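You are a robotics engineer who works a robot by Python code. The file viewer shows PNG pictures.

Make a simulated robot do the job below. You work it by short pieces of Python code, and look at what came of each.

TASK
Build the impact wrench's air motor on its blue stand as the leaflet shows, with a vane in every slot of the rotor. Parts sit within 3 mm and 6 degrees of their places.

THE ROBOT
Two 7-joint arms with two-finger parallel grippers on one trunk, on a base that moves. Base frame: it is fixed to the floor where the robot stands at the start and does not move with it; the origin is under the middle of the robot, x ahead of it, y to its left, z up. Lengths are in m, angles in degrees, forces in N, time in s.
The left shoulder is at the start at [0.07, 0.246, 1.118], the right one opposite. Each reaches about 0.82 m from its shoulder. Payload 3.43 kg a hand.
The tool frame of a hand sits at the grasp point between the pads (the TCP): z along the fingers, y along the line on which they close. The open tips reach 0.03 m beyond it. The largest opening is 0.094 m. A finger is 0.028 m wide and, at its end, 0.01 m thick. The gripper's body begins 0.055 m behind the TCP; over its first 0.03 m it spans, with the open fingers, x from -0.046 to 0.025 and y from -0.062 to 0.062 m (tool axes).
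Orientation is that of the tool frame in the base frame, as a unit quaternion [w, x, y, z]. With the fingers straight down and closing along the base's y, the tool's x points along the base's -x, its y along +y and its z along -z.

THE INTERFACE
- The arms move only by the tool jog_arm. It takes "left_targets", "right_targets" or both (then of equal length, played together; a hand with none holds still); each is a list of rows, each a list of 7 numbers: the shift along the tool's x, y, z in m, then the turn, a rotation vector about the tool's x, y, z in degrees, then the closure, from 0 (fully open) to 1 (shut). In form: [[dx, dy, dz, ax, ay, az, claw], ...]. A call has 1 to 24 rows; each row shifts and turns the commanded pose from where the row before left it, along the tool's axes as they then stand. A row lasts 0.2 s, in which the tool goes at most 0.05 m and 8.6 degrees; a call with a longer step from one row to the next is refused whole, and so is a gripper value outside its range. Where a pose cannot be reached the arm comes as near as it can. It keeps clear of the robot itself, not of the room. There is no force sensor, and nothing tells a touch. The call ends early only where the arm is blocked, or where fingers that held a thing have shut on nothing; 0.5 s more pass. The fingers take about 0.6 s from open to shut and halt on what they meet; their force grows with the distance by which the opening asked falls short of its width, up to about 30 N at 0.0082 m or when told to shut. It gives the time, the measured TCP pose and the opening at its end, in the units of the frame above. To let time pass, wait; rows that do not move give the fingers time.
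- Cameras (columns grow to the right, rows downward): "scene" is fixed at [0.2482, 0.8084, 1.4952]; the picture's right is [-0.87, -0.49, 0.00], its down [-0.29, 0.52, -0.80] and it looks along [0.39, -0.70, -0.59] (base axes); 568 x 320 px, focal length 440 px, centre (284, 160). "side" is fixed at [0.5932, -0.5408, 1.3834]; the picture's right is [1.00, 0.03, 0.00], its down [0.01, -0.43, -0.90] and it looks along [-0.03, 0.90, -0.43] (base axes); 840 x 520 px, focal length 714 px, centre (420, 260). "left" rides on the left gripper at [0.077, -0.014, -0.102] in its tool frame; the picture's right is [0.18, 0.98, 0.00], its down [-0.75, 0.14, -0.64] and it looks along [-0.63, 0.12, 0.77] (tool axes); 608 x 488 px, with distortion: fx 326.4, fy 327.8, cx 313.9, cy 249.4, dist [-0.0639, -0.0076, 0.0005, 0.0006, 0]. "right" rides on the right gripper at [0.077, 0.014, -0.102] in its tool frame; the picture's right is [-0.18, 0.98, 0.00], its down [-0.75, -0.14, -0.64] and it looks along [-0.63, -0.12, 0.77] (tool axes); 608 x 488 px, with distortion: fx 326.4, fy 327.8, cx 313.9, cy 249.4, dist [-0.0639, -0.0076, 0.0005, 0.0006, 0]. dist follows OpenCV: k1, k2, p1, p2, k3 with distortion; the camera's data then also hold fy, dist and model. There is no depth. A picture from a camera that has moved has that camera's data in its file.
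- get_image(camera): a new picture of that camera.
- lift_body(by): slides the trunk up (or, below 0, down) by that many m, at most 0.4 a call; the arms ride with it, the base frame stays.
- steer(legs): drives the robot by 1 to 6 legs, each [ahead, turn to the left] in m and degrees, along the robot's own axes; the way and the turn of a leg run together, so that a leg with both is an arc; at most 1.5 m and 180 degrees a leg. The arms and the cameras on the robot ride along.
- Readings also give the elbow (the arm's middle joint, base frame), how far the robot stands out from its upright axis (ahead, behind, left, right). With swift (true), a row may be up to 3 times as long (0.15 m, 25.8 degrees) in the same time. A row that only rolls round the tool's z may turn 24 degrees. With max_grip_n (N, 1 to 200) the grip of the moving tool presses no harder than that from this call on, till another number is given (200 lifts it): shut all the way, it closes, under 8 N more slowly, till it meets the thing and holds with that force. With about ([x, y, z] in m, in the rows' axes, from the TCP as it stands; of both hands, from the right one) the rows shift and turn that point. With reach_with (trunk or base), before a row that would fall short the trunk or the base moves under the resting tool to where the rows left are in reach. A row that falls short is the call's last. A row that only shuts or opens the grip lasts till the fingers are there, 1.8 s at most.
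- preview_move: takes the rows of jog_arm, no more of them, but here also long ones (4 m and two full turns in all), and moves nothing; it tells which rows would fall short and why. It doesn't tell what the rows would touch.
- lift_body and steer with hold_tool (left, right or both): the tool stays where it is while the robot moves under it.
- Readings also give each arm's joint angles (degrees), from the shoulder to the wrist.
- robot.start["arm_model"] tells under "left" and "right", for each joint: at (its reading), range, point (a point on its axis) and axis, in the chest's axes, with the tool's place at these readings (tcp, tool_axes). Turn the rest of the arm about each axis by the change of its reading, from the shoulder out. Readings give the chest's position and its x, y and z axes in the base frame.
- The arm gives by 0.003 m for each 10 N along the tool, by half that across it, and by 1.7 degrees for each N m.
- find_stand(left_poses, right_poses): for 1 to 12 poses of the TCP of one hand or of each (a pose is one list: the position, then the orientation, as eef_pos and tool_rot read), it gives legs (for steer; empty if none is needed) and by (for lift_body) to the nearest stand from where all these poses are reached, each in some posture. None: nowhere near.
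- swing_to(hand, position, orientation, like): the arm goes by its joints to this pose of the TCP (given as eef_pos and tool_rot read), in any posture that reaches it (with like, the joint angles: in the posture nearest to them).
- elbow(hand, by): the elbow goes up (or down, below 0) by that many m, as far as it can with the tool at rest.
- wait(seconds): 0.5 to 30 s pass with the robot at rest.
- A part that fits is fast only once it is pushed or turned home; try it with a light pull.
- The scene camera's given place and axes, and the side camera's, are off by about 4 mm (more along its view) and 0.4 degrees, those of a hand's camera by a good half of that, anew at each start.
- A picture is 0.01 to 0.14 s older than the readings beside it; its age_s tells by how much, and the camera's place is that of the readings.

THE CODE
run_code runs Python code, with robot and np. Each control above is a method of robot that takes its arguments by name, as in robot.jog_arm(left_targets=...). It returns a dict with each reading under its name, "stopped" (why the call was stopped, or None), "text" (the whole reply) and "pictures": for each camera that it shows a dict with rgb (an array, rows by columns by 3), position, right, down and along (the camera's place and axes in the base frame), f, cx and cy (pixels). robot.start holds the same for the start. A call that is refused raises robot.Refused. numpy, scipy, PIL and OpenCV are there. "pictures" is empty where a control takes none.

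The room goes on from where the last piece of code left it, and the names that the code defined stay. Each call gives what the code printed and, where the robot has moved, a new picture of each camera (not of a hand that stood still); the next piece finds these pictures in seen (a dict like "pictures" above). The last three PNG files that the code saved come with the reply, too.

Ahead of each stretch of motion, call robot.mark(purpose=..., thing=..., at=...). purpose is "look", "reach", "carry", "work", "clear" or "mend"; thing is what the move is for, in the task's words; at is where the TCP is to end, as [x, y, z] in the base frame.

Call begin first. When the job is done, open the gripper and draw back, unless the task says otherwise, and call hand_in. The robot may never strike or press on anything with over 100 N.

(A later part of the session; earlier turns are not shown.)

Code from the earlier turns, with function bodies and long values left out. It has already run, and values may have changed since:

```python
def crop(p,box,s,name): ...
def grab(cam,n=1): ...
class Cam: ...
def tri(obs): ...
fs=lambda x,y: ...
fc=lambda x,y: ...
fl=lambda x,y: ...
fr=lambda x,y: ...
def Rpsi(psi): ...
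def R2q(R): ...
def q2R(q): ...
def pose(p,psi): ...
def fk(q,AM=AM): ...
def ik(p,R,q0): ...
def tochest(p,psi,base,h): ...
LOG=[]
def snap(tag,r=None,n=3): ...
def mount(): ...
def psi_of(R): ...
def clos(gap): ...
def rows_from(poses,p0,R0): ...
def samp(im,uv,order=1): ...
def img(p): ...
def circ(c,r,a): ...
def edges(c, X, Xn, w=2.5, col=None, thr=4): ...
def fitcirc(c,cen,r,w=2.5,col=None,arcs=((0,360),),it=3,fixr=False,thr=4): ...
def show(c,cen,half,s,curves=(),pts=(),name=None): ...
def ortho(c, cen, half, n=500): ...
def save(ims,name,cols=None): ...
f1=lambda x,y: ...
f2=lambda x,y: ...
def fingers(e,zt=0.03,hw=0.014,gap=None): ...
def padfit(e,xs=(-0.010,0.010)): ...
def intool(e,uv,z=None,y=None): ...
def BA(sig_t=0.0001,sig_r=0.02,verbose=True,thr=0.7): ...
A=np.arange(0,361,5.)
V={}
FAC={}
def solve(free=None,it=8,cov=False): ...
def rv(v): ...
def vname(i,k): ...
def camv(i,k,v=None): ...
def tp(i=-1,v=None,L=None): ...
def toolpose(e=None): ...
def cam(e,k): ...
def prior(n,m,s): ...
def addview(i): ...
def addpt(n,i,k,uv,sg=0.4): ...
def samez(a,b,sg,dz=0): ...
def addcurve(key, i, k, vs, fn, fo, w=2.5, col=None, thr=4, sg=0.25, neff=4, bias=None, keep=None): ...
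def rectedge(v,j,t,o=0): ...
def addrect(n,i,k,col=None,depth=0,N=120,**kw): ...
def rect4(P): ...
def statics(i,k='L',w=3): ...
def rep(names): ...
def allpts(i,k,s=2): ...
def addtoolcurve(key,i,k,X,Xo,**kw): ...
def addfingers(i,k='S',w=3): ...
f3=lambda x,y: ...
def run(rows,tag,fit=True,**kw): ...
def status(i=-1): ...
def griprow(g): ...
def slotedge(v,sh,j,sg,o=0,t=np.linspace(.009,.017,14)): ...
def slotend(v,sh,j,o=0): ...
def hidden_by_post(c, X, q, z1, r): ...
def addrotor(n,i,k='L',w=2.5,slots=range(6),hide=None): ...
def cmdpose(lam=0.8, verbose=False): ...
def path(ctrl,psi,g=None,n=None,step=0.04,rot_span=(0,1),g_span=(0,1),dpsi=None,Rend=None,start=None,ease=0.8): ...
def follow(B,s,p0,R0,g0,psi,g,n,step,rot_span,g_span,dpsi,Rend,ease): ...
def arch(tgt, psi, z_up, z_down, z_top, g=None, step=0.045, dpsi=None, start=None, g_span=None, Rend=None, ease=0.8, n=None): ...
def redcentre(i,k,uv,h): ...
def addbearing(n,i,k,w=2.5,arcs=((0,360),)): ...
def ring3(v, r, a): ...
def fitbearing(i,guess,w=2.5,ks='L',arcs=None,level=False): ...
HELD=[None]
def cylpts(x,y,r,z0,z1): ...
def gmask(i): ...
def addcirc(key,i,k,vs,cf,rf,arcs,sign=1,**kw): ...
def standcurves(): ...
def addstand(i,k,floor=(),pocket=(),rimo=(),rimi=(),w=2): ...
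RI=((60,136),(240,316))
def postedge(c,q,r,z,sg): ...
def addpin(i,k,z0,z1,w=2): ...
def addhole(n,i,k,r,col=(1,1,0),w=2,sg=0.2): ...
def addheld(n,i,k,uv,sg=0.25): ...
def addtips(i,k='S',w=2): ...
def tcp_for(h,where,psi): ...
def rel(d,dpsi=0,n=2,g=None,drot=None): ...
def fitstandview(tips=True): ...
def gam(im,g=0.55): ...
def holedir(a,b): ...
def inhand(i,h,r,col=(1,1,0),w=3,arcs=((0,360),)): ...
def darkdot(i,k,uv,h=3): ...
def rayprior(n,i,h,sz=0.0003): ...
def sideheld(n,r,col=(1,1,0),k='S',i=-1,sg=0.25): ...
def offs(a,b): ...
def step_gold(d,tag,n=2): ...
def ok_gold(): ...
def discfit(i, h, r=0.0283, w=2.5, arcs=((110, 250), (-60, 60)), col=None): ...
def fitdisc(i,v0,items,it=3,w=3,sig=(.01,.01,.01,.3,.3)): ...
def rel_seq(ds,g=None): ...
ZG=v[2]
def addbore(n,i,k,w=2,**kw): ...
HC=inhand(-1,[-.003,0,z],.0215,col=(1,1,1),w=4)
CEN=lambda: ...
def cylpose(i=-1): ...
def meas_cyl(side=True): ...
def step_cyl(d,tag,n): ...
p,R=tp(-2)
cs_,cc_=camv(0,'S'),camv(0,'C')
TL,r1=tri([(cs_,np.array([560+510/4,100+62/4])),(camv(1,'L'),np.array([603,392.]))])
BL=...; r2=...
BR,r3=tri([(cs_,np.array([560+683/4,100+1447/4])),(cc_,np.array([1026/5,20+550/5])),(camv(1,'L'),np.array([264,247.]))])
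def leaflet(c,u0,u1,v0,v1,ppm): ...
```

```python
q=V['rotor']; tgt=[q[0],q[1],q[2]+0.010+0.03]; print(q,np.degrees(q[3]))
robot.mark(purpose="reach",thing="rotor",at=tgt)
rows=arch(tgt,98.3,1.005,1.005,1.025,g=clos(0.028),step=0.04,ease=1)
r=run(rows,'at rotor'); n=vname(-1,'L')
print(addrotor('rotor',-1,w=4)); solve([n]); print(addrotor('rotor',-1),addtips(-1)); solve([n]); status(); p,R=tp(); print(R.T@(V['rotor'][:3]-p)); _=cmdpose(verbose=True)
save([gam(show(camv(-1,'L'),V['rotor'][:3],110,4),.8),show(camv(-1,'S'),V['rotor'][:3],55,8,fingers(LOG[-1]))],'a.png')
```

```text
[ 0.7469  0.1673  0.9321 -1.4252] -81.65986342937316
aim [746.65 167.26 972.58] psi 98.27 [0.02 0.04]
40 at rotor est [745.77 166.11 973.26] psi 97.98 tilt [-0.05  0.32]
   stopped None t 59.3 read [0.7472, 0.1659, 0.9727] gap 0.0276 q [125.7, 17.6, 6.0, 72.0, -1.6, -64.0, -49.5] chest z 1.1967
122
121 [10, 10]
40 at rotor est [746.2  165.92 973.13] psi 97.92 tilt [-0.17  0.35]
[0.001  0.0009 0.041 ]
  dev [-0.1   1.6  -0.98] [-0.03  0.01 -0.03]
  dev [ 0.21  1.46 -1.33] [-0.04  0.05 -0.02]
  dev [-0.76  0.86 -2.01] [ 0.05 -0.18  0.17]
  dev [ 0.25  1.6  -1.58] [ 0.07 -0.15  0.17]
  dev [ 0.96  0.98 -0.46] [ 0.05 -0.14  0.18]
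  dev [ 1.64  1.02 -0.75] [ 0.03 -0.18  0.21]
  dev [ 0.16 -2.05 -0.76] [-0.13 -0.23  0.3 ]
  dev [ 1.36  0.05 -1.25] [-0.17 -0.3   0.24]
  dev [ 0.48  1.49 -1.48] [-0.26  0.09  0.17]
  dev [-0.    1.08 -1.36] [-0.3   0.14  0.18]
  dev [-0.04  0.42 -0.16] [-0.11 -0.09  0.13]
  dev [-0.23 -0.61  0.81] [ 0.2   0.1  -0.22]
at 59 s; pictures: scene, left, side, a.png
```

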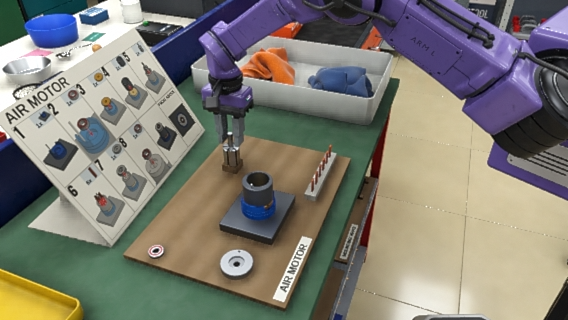

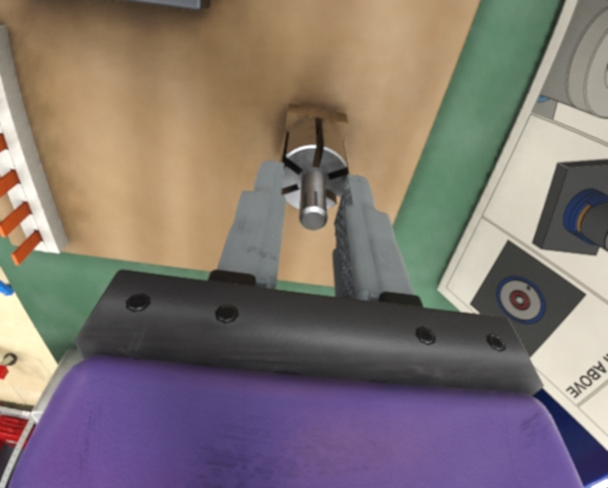

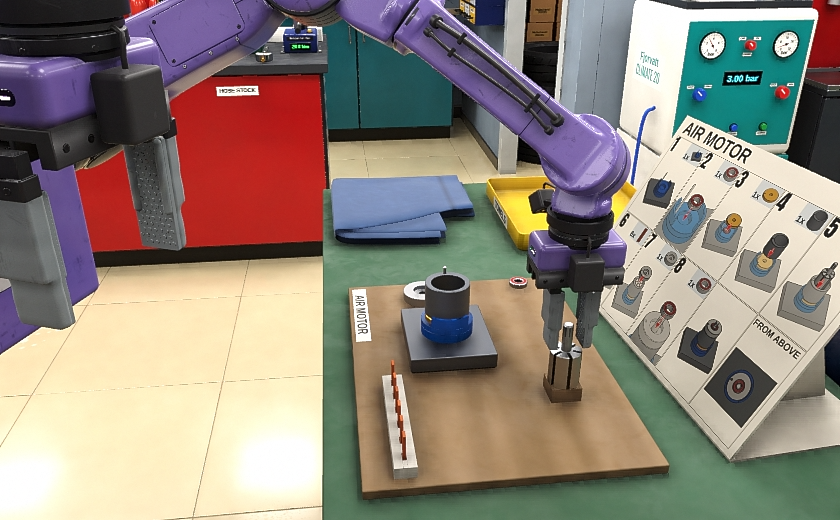

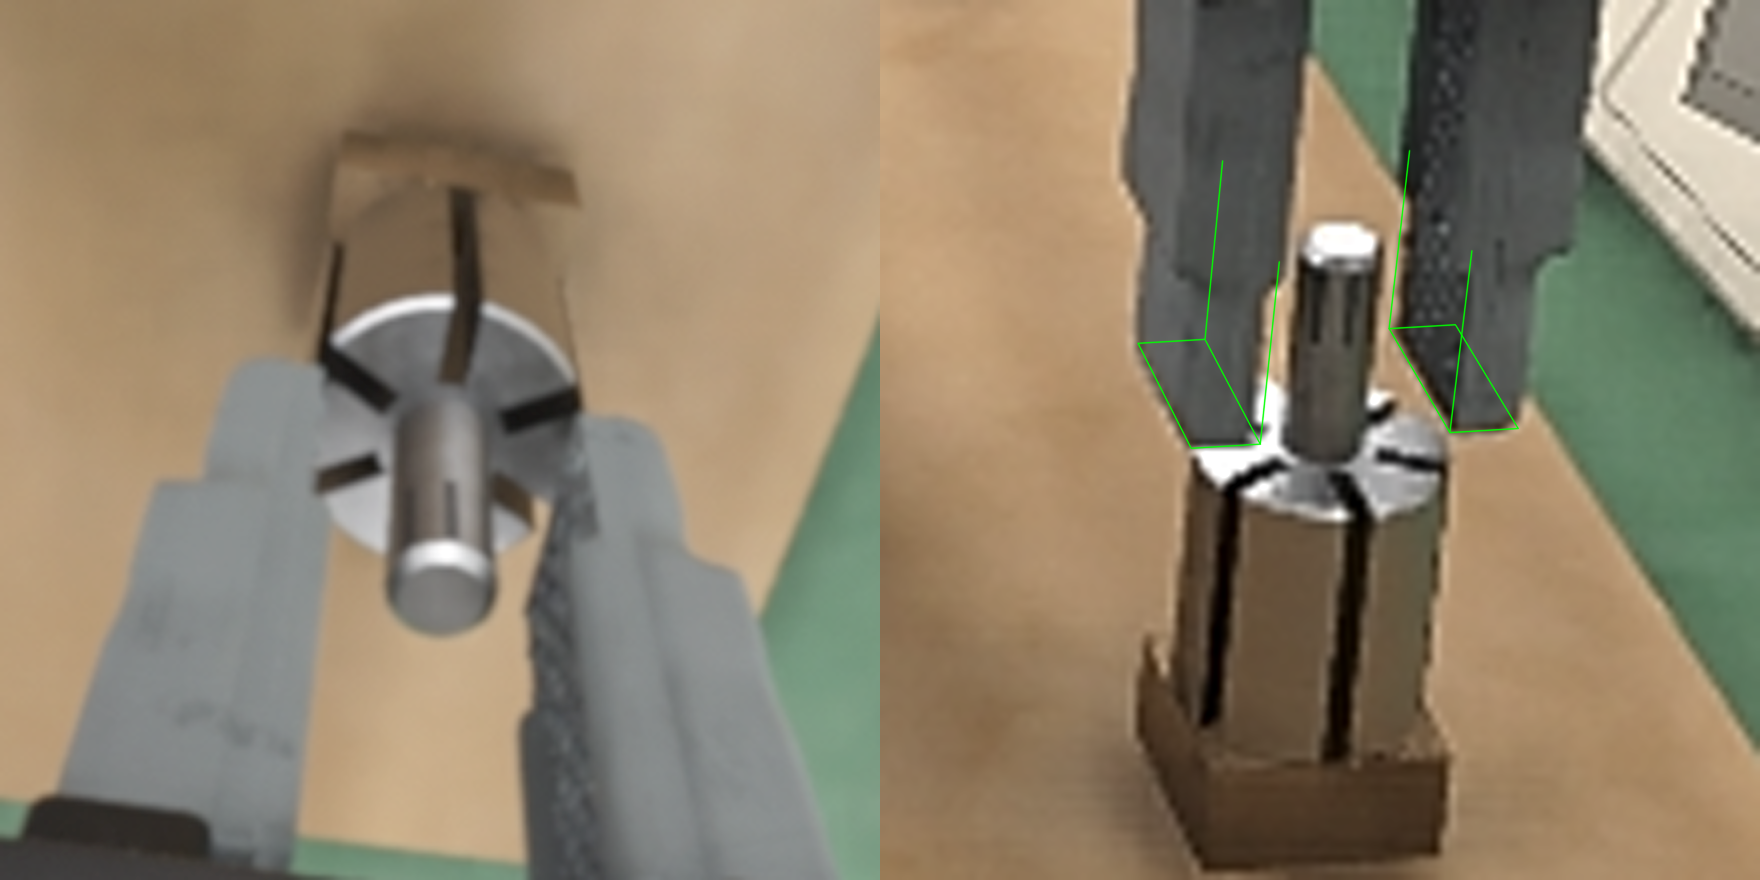

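```python
c=camv(-1,'L'); cen,rr,res,E=fitcirc(c,V['rotortip']-[0,0,.001],.0055,w=2,arcs=((190,370),)); print('shaft',cen-V['rotortip'],rr)
for i in (3,6,8):
    c=camv(i,'L'); E=edges(c,circ(V['rotor'][:3]-[0,0,.0007],.0183,np.arange(285,330,2.)),circ(V['rotor'][:3],.02,np.arange(285,330,2.)),4); print('rotor r',np.median(np.linalg.norm((c.atz(E,V['rotor'][2]-.0005)-V['rotor'][:3])[:,:2],axis=1)))
r=run(rel([0.0005,0.0008,-0.001],dpsi=0.2,n=1)+griprow(1),'grip rotor',max_grip_n=25)
p,R=tp(); print(R.T@(V['rotor'][:3]-p))
cs=[circ(V['rotor'][:3],.018,A),circ(V['rotortip'],.0047,A),circ(V['rotor'][:3]-[0,0,.043],.0183,A)]
save([gam(show(camv(-1,'L'),V['rotor'][:3],74,6,cs),.8),show(camv(-1,'S'),V['rotor'][:3],55,8,cs)],'a.png')
```

```text
shaft [-0.      0.0002 -0.001 ] 0.005882081091805818
rotor r 0.017736249318562086
rotor r 0.017763388897775716
rotor r 0.017762490189894672
aim [746.7  166.72 972.13] psi 98.12 [-0.17  0.35]
41 grip rotor est [746.91 166.19 970.87] psi 98.53 tilt [-0.04  0.33]
   stopped None t 60.2 read [0.7469, 0.1661, 0.9709] gap 0.0116 q [125.4, 17.6, 5.8, 71.8, -1.4, -63.9, -49.3] chest z 1.1967
[0.0009 0.0001 0.0388]
at 60 s; pictures: scene, left, side, a.png
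```

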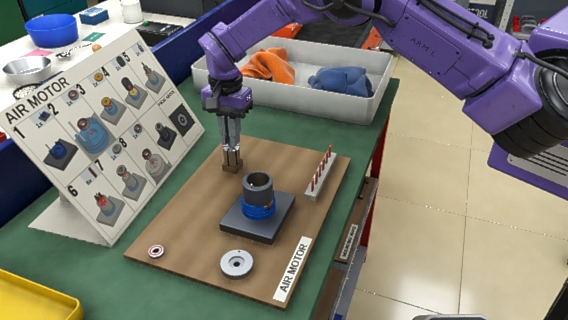

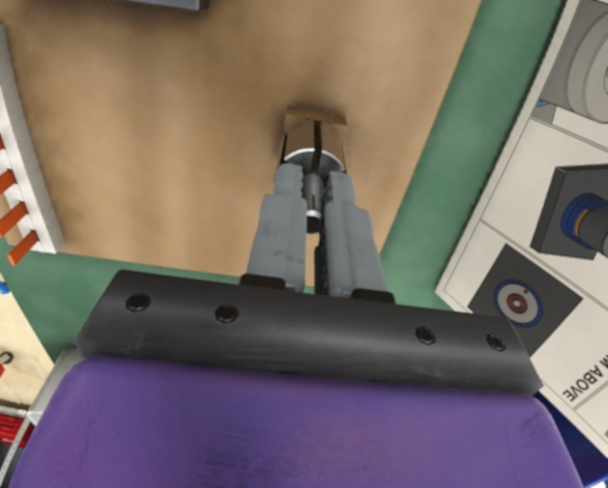

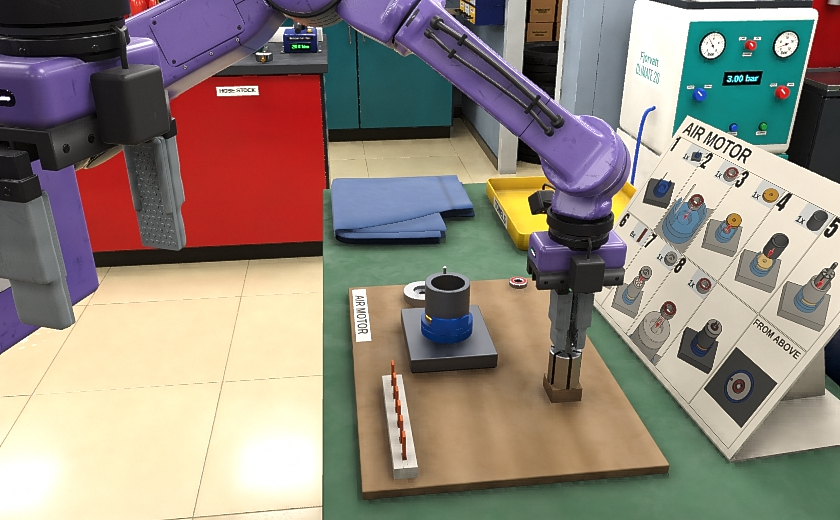

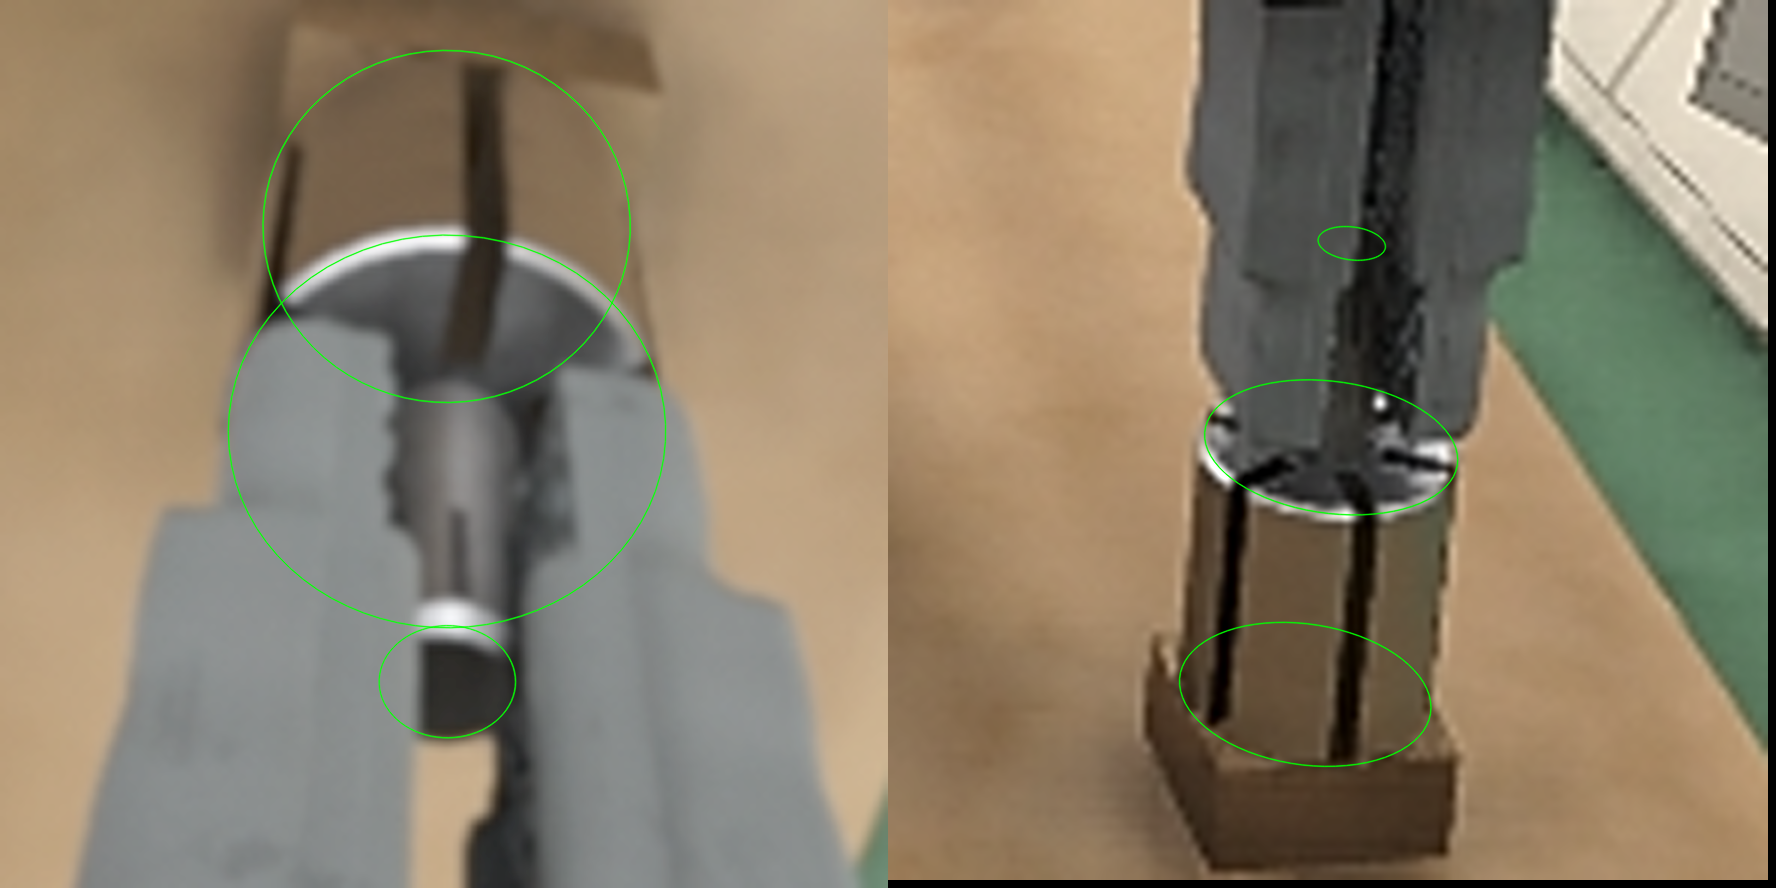

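```python
p,R=tp(); HR=R.T@(V['rotor'][:3]-p); HR[1]=0; AXR=R.T@np.array([0,0,-1.]); AXR[1]=0; print(AXR)
HELD[0]=np.vstack([cylpts(.001,0,.0185,.038,.083),cylpts(.001,0,.006,.004,.098)])
RR_=Rpsi(98.4)@rv([0,-AXR[0],0]); print(RR_@AXR)
tgt=np.r_[CEN()[:2]+[.0002,-.0013],1.068+HR[2]]-RR_@HR
robot.mark(purpose="carry",thing="rotor",at=[float(x) for x in tgt])
rows=arch(tgt,98.4,1.05,1.07,1.095,step=0.03,Rend=RR_,ease=1); print(len(rows),robot.preview_move(left_targets=rows)['text'])
r=run(rows,'rotor over cyl'); addbore('bore2',-1,'L',3); fitstandview(tips=False)
def rotcurves(i=-1):
    p,R=tp(i); f=lambda z:p+R@(HR+AXR*z)
    return [circ(f(0.0005),.018,A),circ(f(.0425),.018,A),circ(f(.057),.0055,A),circ(f(-.0335),.0047,A)],f
cs,f=rotcurves(); print((f(.058)-CEN())*1e3)
save([gam(show(camv(-1,'L'),f(.01),74,6),.8),show(camv(-1,'S'),f(.03),44,10),gam(show(camv(-1,'L'),f(.01),74,6,cs),.8),show(camv(-1,'S'),f(.03),44,10,cs)],'a.png',2)
```

```text
[-0.0057  0.      1.    ]
[ 0. -0. -1.]
16 every row is in reach
aim [ 610.31  269.35 1145.43] psi 98.53 [-0.02  0.44]
42 rotor over cyl est [ 613.23  273.12 1143.58] psi 98.49 tilt [-0.07  0.22]
   stopped None t 64.0 read [0.6129, 0.2741, 1.1439] gap 0.0115 q [169.5, 13.1, -18.2, 104.4, 9.8, -72.7, -61.9] chest z 1.1971
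42 rotor over cyl est [ 613.4   273.07 1143.57] psi 98.48 tilt [-0.1   0.22]
[  2.8604   0.7885 135.133 ]
at 64 s; pictures: scene, left, side, a.png
```

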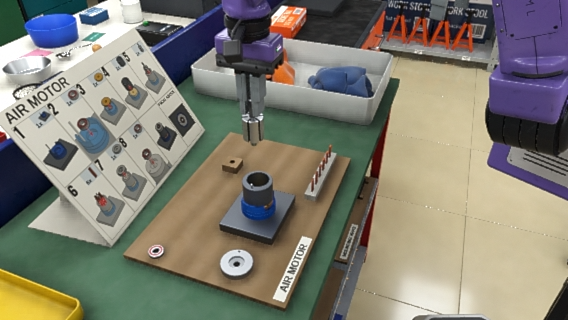

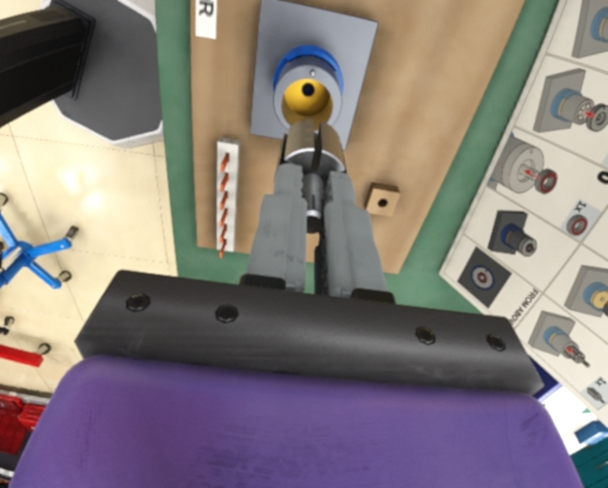

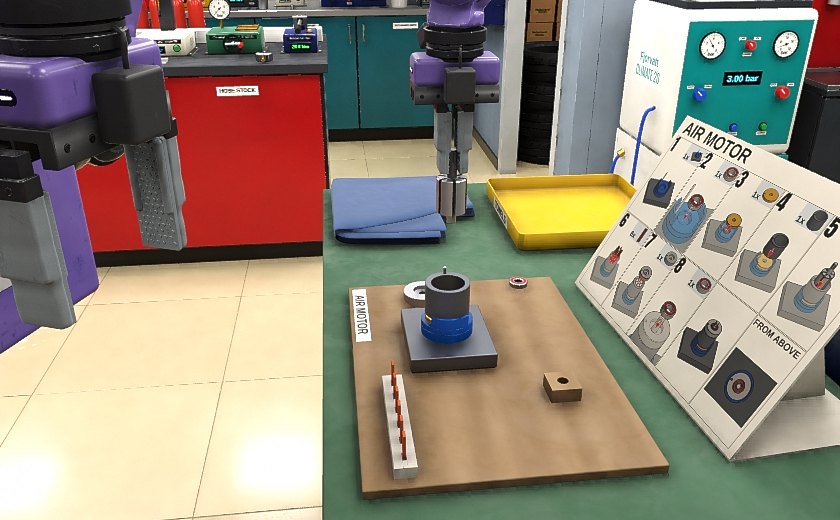

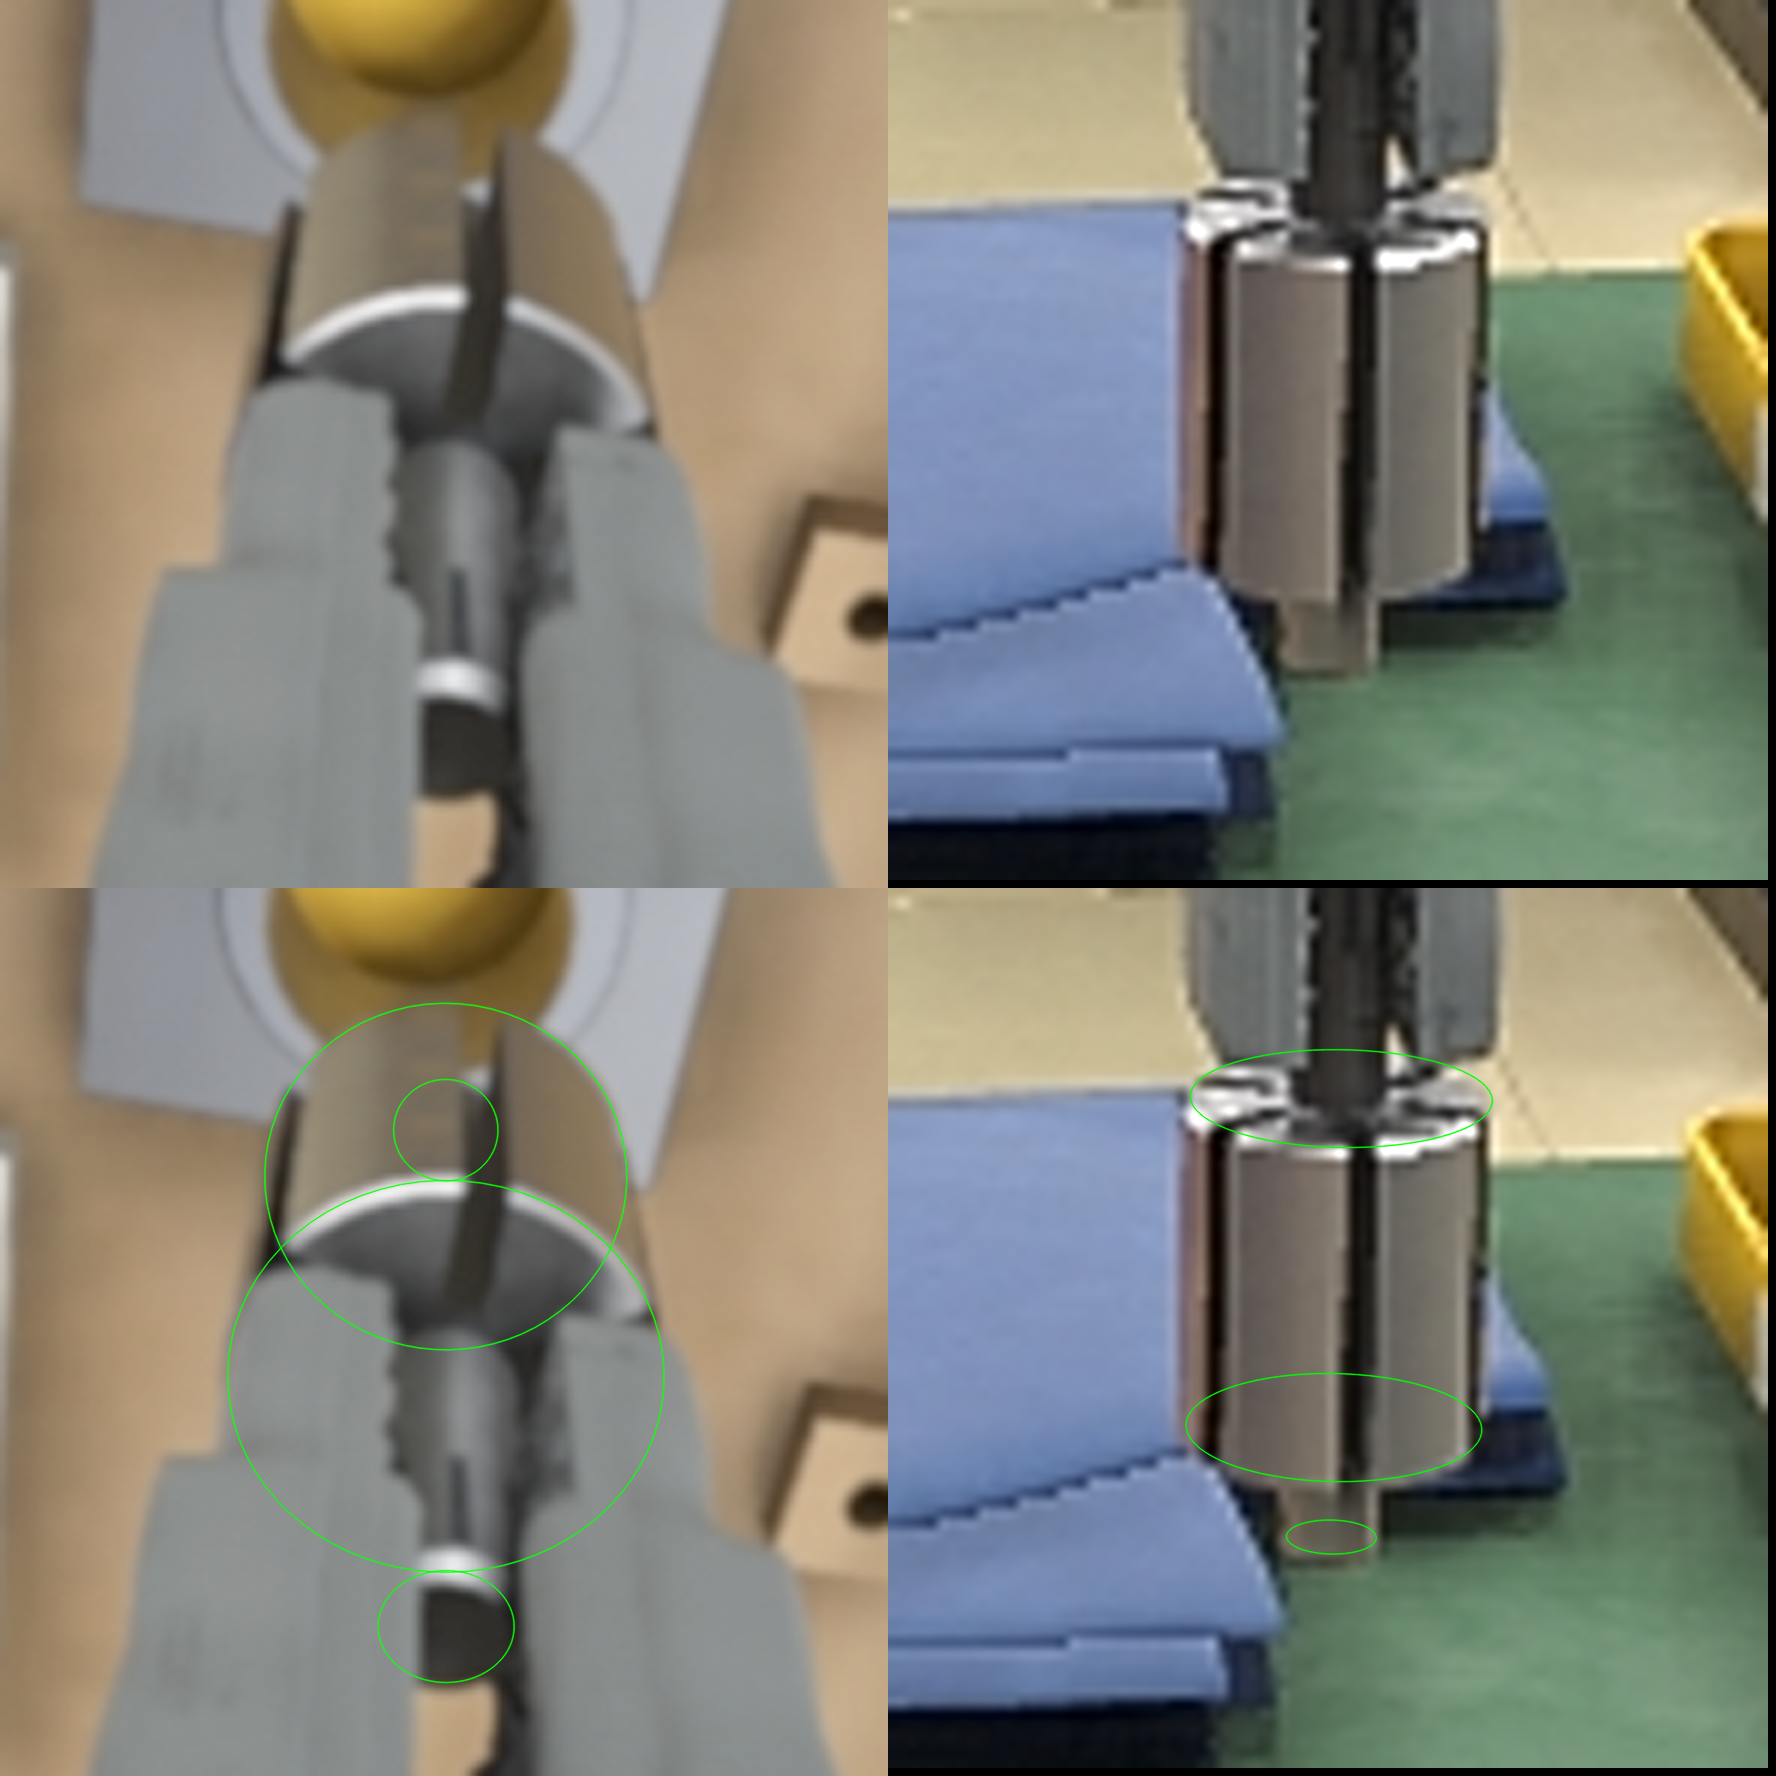

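```python
statics(-1,w=3); FAC.pop((('plate',3),len(LOG)-1,'L'),None); addbore('bore2',-1,'L',2); print(addtips(-1,w=3)); addpt('leaf1',-1,'L',redcentre(-1,'L',camv(-1,'L').proj(V['leaf1']),7),0.4); solve([vname(-1,'L')]); status()
c=camv(-1,'L'); cen,rr,res,E=fitcirc(c,np.r_[CEN()[:2],ZG],.006,w=2,col=(1,1,0)); print('gold hole',(cen-CEN())*1e3,rr); GOLD2=cen
cen,rr,res,E=fitcirc(c,V['bore2'],.0217,w=2,col=(0,0.3,1),arcs=((-20,200),)); print('bore',(cen-V['bore2'])*1e3,rr)
LOG[-1]['contact']=True
tgt=np.r_[CEN()[:2]+[.0002,-.0013],1.053-HR[2]]-RR_@HR; print(tgt)
robot.mark(purpose="carry",thing="rotor",at=[float(x) for x in tgt])
r=run(path([tgt],98.4,step=0.025,Rend=RR_,ease=1),'rotor at bore')
def meas_rot(showit=True):
    n=vname(-1,'L'); FAC.pop((('plate',3),len(LOG)-1,'L'),None); addbore('bore2',-1,'L',2.5); addstand(-1,'L',(),(),RI[:1],(),w=2.5); addtips(-1); solve([n]); status()
    cs,f=rotcurves(); o=f(.058)-np.r_[CEN()[:2],ZG]; print('stub end',(o*1e3).round(2),'body top',((f(0)-np.r_[CEN()[:2],V['bore2'][2]])*1e3).round(2))
    if showit: save([gam(show(camv(-1,'L'),f(.01),74,6,cs),.8),show(camv(-1,'S'),f(.03),44,10,cs)],'a.png')
    return o
o=meas_rot(); _=cmdpose(verbose=True)
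```

```text
[10, 10]
42 rotor over cyl est [ 613.4   273.04 1143.56] psi 98.47 tilt [-0.1   0.22]
gold hole [-0.0672 -0.3353  9.049 ] 0.0057875515490760305
bore [ 0.2321 -0.3998  0.    ] 0.021398668071128075
[0.6107 0.2708 1.053 ]
aim [ 613.32  272.88 1051.01] psi 98.47 [-0.1   0.22]
43 rotor at bore est [ 611.65  272.49 1051.59] psi 98.54 tilt [0.   0.25]
   stopped None t 65.6 read [0.6117, 0.273, 1.0519] gap 0.0115 q [160.7, 16.3, -17.9, 109.7, 2.5, -55.1, -66.2] chest z 1.1971
43 rotor at bore est [ 611.79  272.42 1051.6 ] psi 98.53 tilt [-0.03  0.25]
stub end [ 1.36  0.19 34.11] body top [ 1.34  0.26 48.21]
  dev [-1.01  0.89 -1.39] [ 0.01 -0.17  0.06]
  dev [-0.01  1.61 -0.96] [ 0.03 -0.13  0.05]
  dev [0.7  0.99 0.16] [ 0.01 -0.13  0.06]
  dev [ 1.38  1.03 -0.14] [-0.   -0.16  0.1 ]
  dev [-0.42 -2.15 -0.06] [-0.16 -0.21  0.19]
  dev [ 0.8  -0.05 -0.55] [-0.21 -0.28  0.12]
  dev [ 0.24  1.52 -0.86] [-0.3   0.11  0.05]
  dev [-0.25  1.1  -0.75] [-0.34  0.16  0.06]
  dev [-0.3   0.4   0.46] [-0.15 -0.07  0.02]
  dev [-0.71 -0.89  1.45] [ 0.16  0.12 -0.33]
  dev [-0.5  -1.42  0.19] [ 0.14 -0.02  0.08]
  dev [ 0.78  1.07 -0.88] [-0.04 -0.01  0.08]
at 66 s; pictures: scene, left, side, a.png
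```

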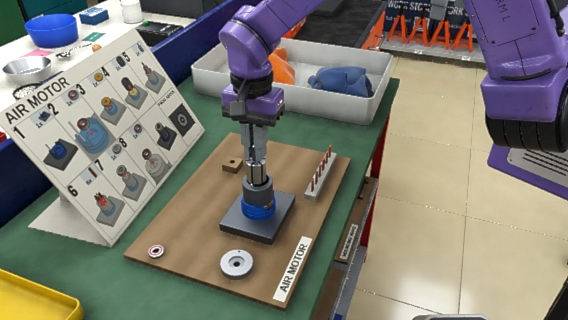

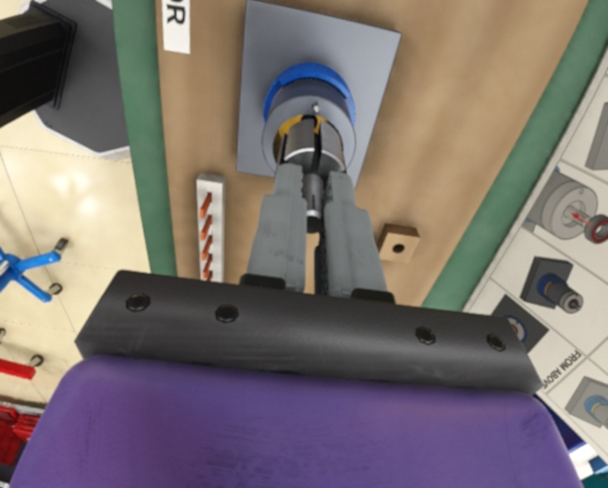

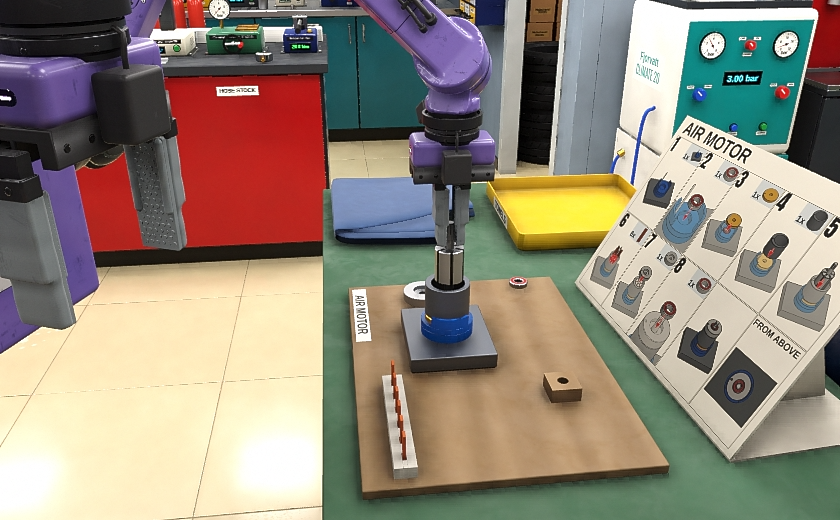

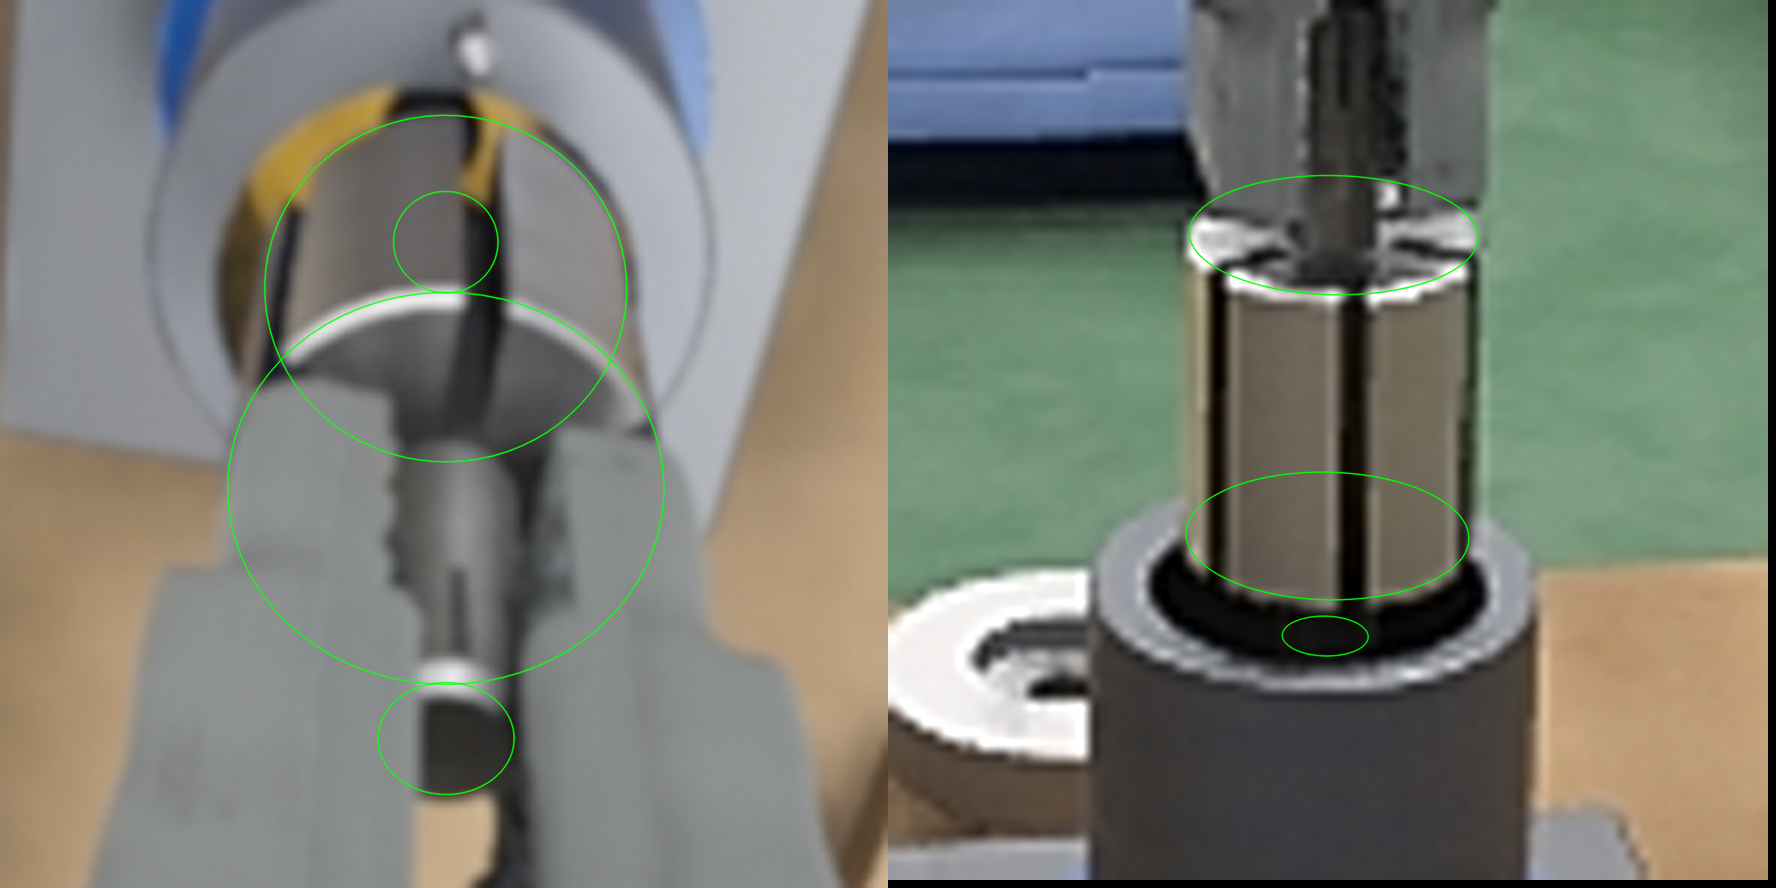

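```python
robot.mark(purpose="carry",thing="rotor",at=[0.6104,0.2721,1.0035])
r=run(rel_seq([[-1.1,-1.5,-1],[-1.2,-1.6,-6],[-1.2,-1.5,-14],[-1.3,-1.2,-22],[-1.3,-0.7,-28],[-1.3,-0.4,-30.5]]),'rotor in bore'); o=meas_rot()
```

```text
aim [ 610.5   271.99 1021.1 ] psi 98.53 [-0.03  0.25]
44 rotor in bore est [ 609.68  271.39 1021.1 ] psi 98.51 tilt [-0.05  0.34]
   stopped None t 67.4 read [0.6099, 0.2711, 1.0218] gap 0.0115 q [157.1, 17.2, -17.6, 110.8, 0.4, -49.5, -67.4] chest z 1.1971
44 rotor in bore est [ 609.73  271.4  1021.15] psi 98.51 tilt [-0.06  0.33]
stub end [-0.74 -0.7   3.66] body top [-0.74 -0.7  17.77]
at 67 s; pictures: scene, left, side, a.png
```

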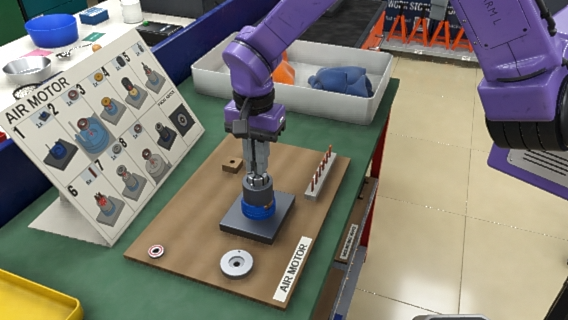

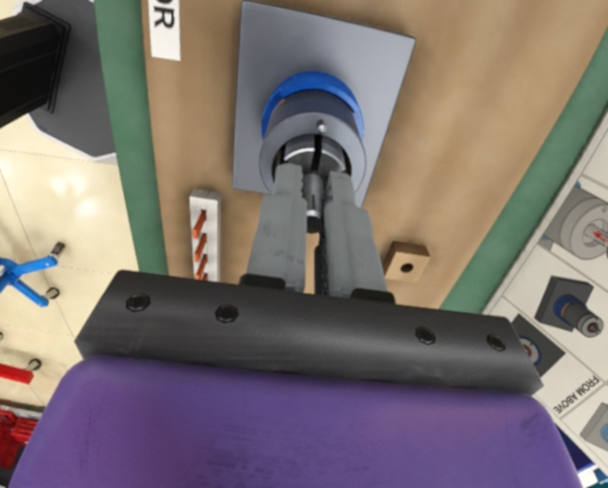

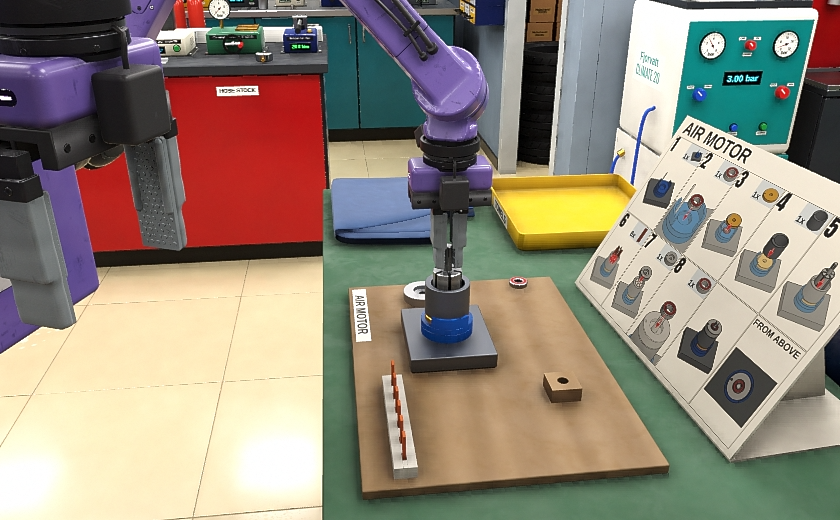

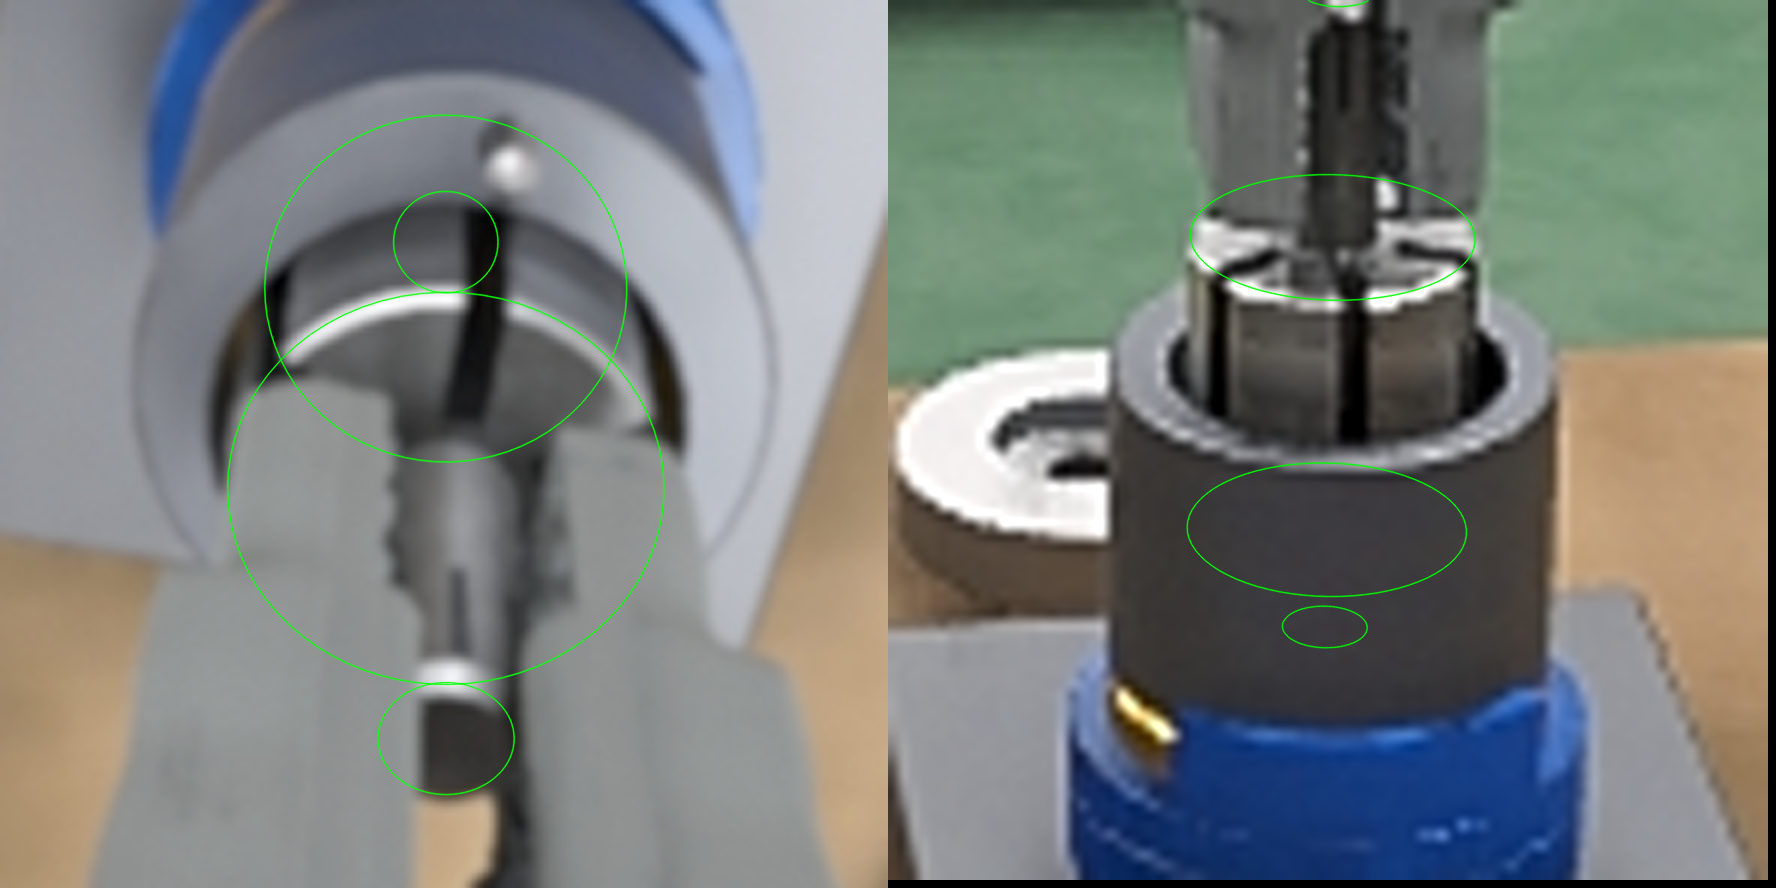

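```python
def step_rot(ds,tag):
    z0=tp()[0][2]; r=run(rel_seq(ds),tag); LOG[-1]['contact']=True; o=meas_rot(); short=tp()[0][2]-z0-ds[-1][2]*1e-3; print('short',round(short*1e3,2)); return o,short<0.0014
o,ok=step_rot([[0.5,0.55,-1],[0.5,0.55,-3.5],[0.5,0.55,-6.5]],'rotor stub in gold')
if ok:
    d=-(o[:2]*1e3+0.1)*0.6; o,ok=step_rot([[*d,-2.5],[*d,-5],[*d,-7.5]],'rotor stub in bearing')
```

```text
aim [ 610.23  271.95 1014.65] psi 98.51 [-0.06  0.33]
45 rotor stub in gold est [ 611.18  271.92 1015.26] psi 98.49 tilt [-0.31  0.4 ]
   stopped None t 68.3 read [0.6107, 0.2713, 1.0152] gap 0.0115 q [155.9, 17.5, -17.3, 110.2, 0.2, -49.1, -67.4] chest z 1.1971
45 rotor stub in gold est [ 611.25  271.95 1015.26] psi 98.49 tilt [-0.33  0.38]
stub end [ 0.32 -0.06 -2.22] body top [ 0.6  -0.12 11.88]
short 0.62
aim [ 610.96  271.93 1007.77] psi 98.49 [-0.33  0.38]
46 rotor stub in bearing est [ 611.23  272.56 1006.59] psi 98.52 tilt [-0.19  0.35]
   stopped None t 69.3 read [0.6107, 0.2722, 1.0074] gap 0.0115 q [154.8, 17.9, -17.3, 110.3, -0.4, -47.5, -67.9] chest z 1.1971
46 rotor stub in bearing est [ 611.11  272.43 1006.57] psi 98.50 tilt [-0.15  0.34]
stub end [  0.47   0.35 -10.92] body top [0.58 0.33 3.19]
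short -1.19
at 69 s; pictures: scene, left, side, a.png
```

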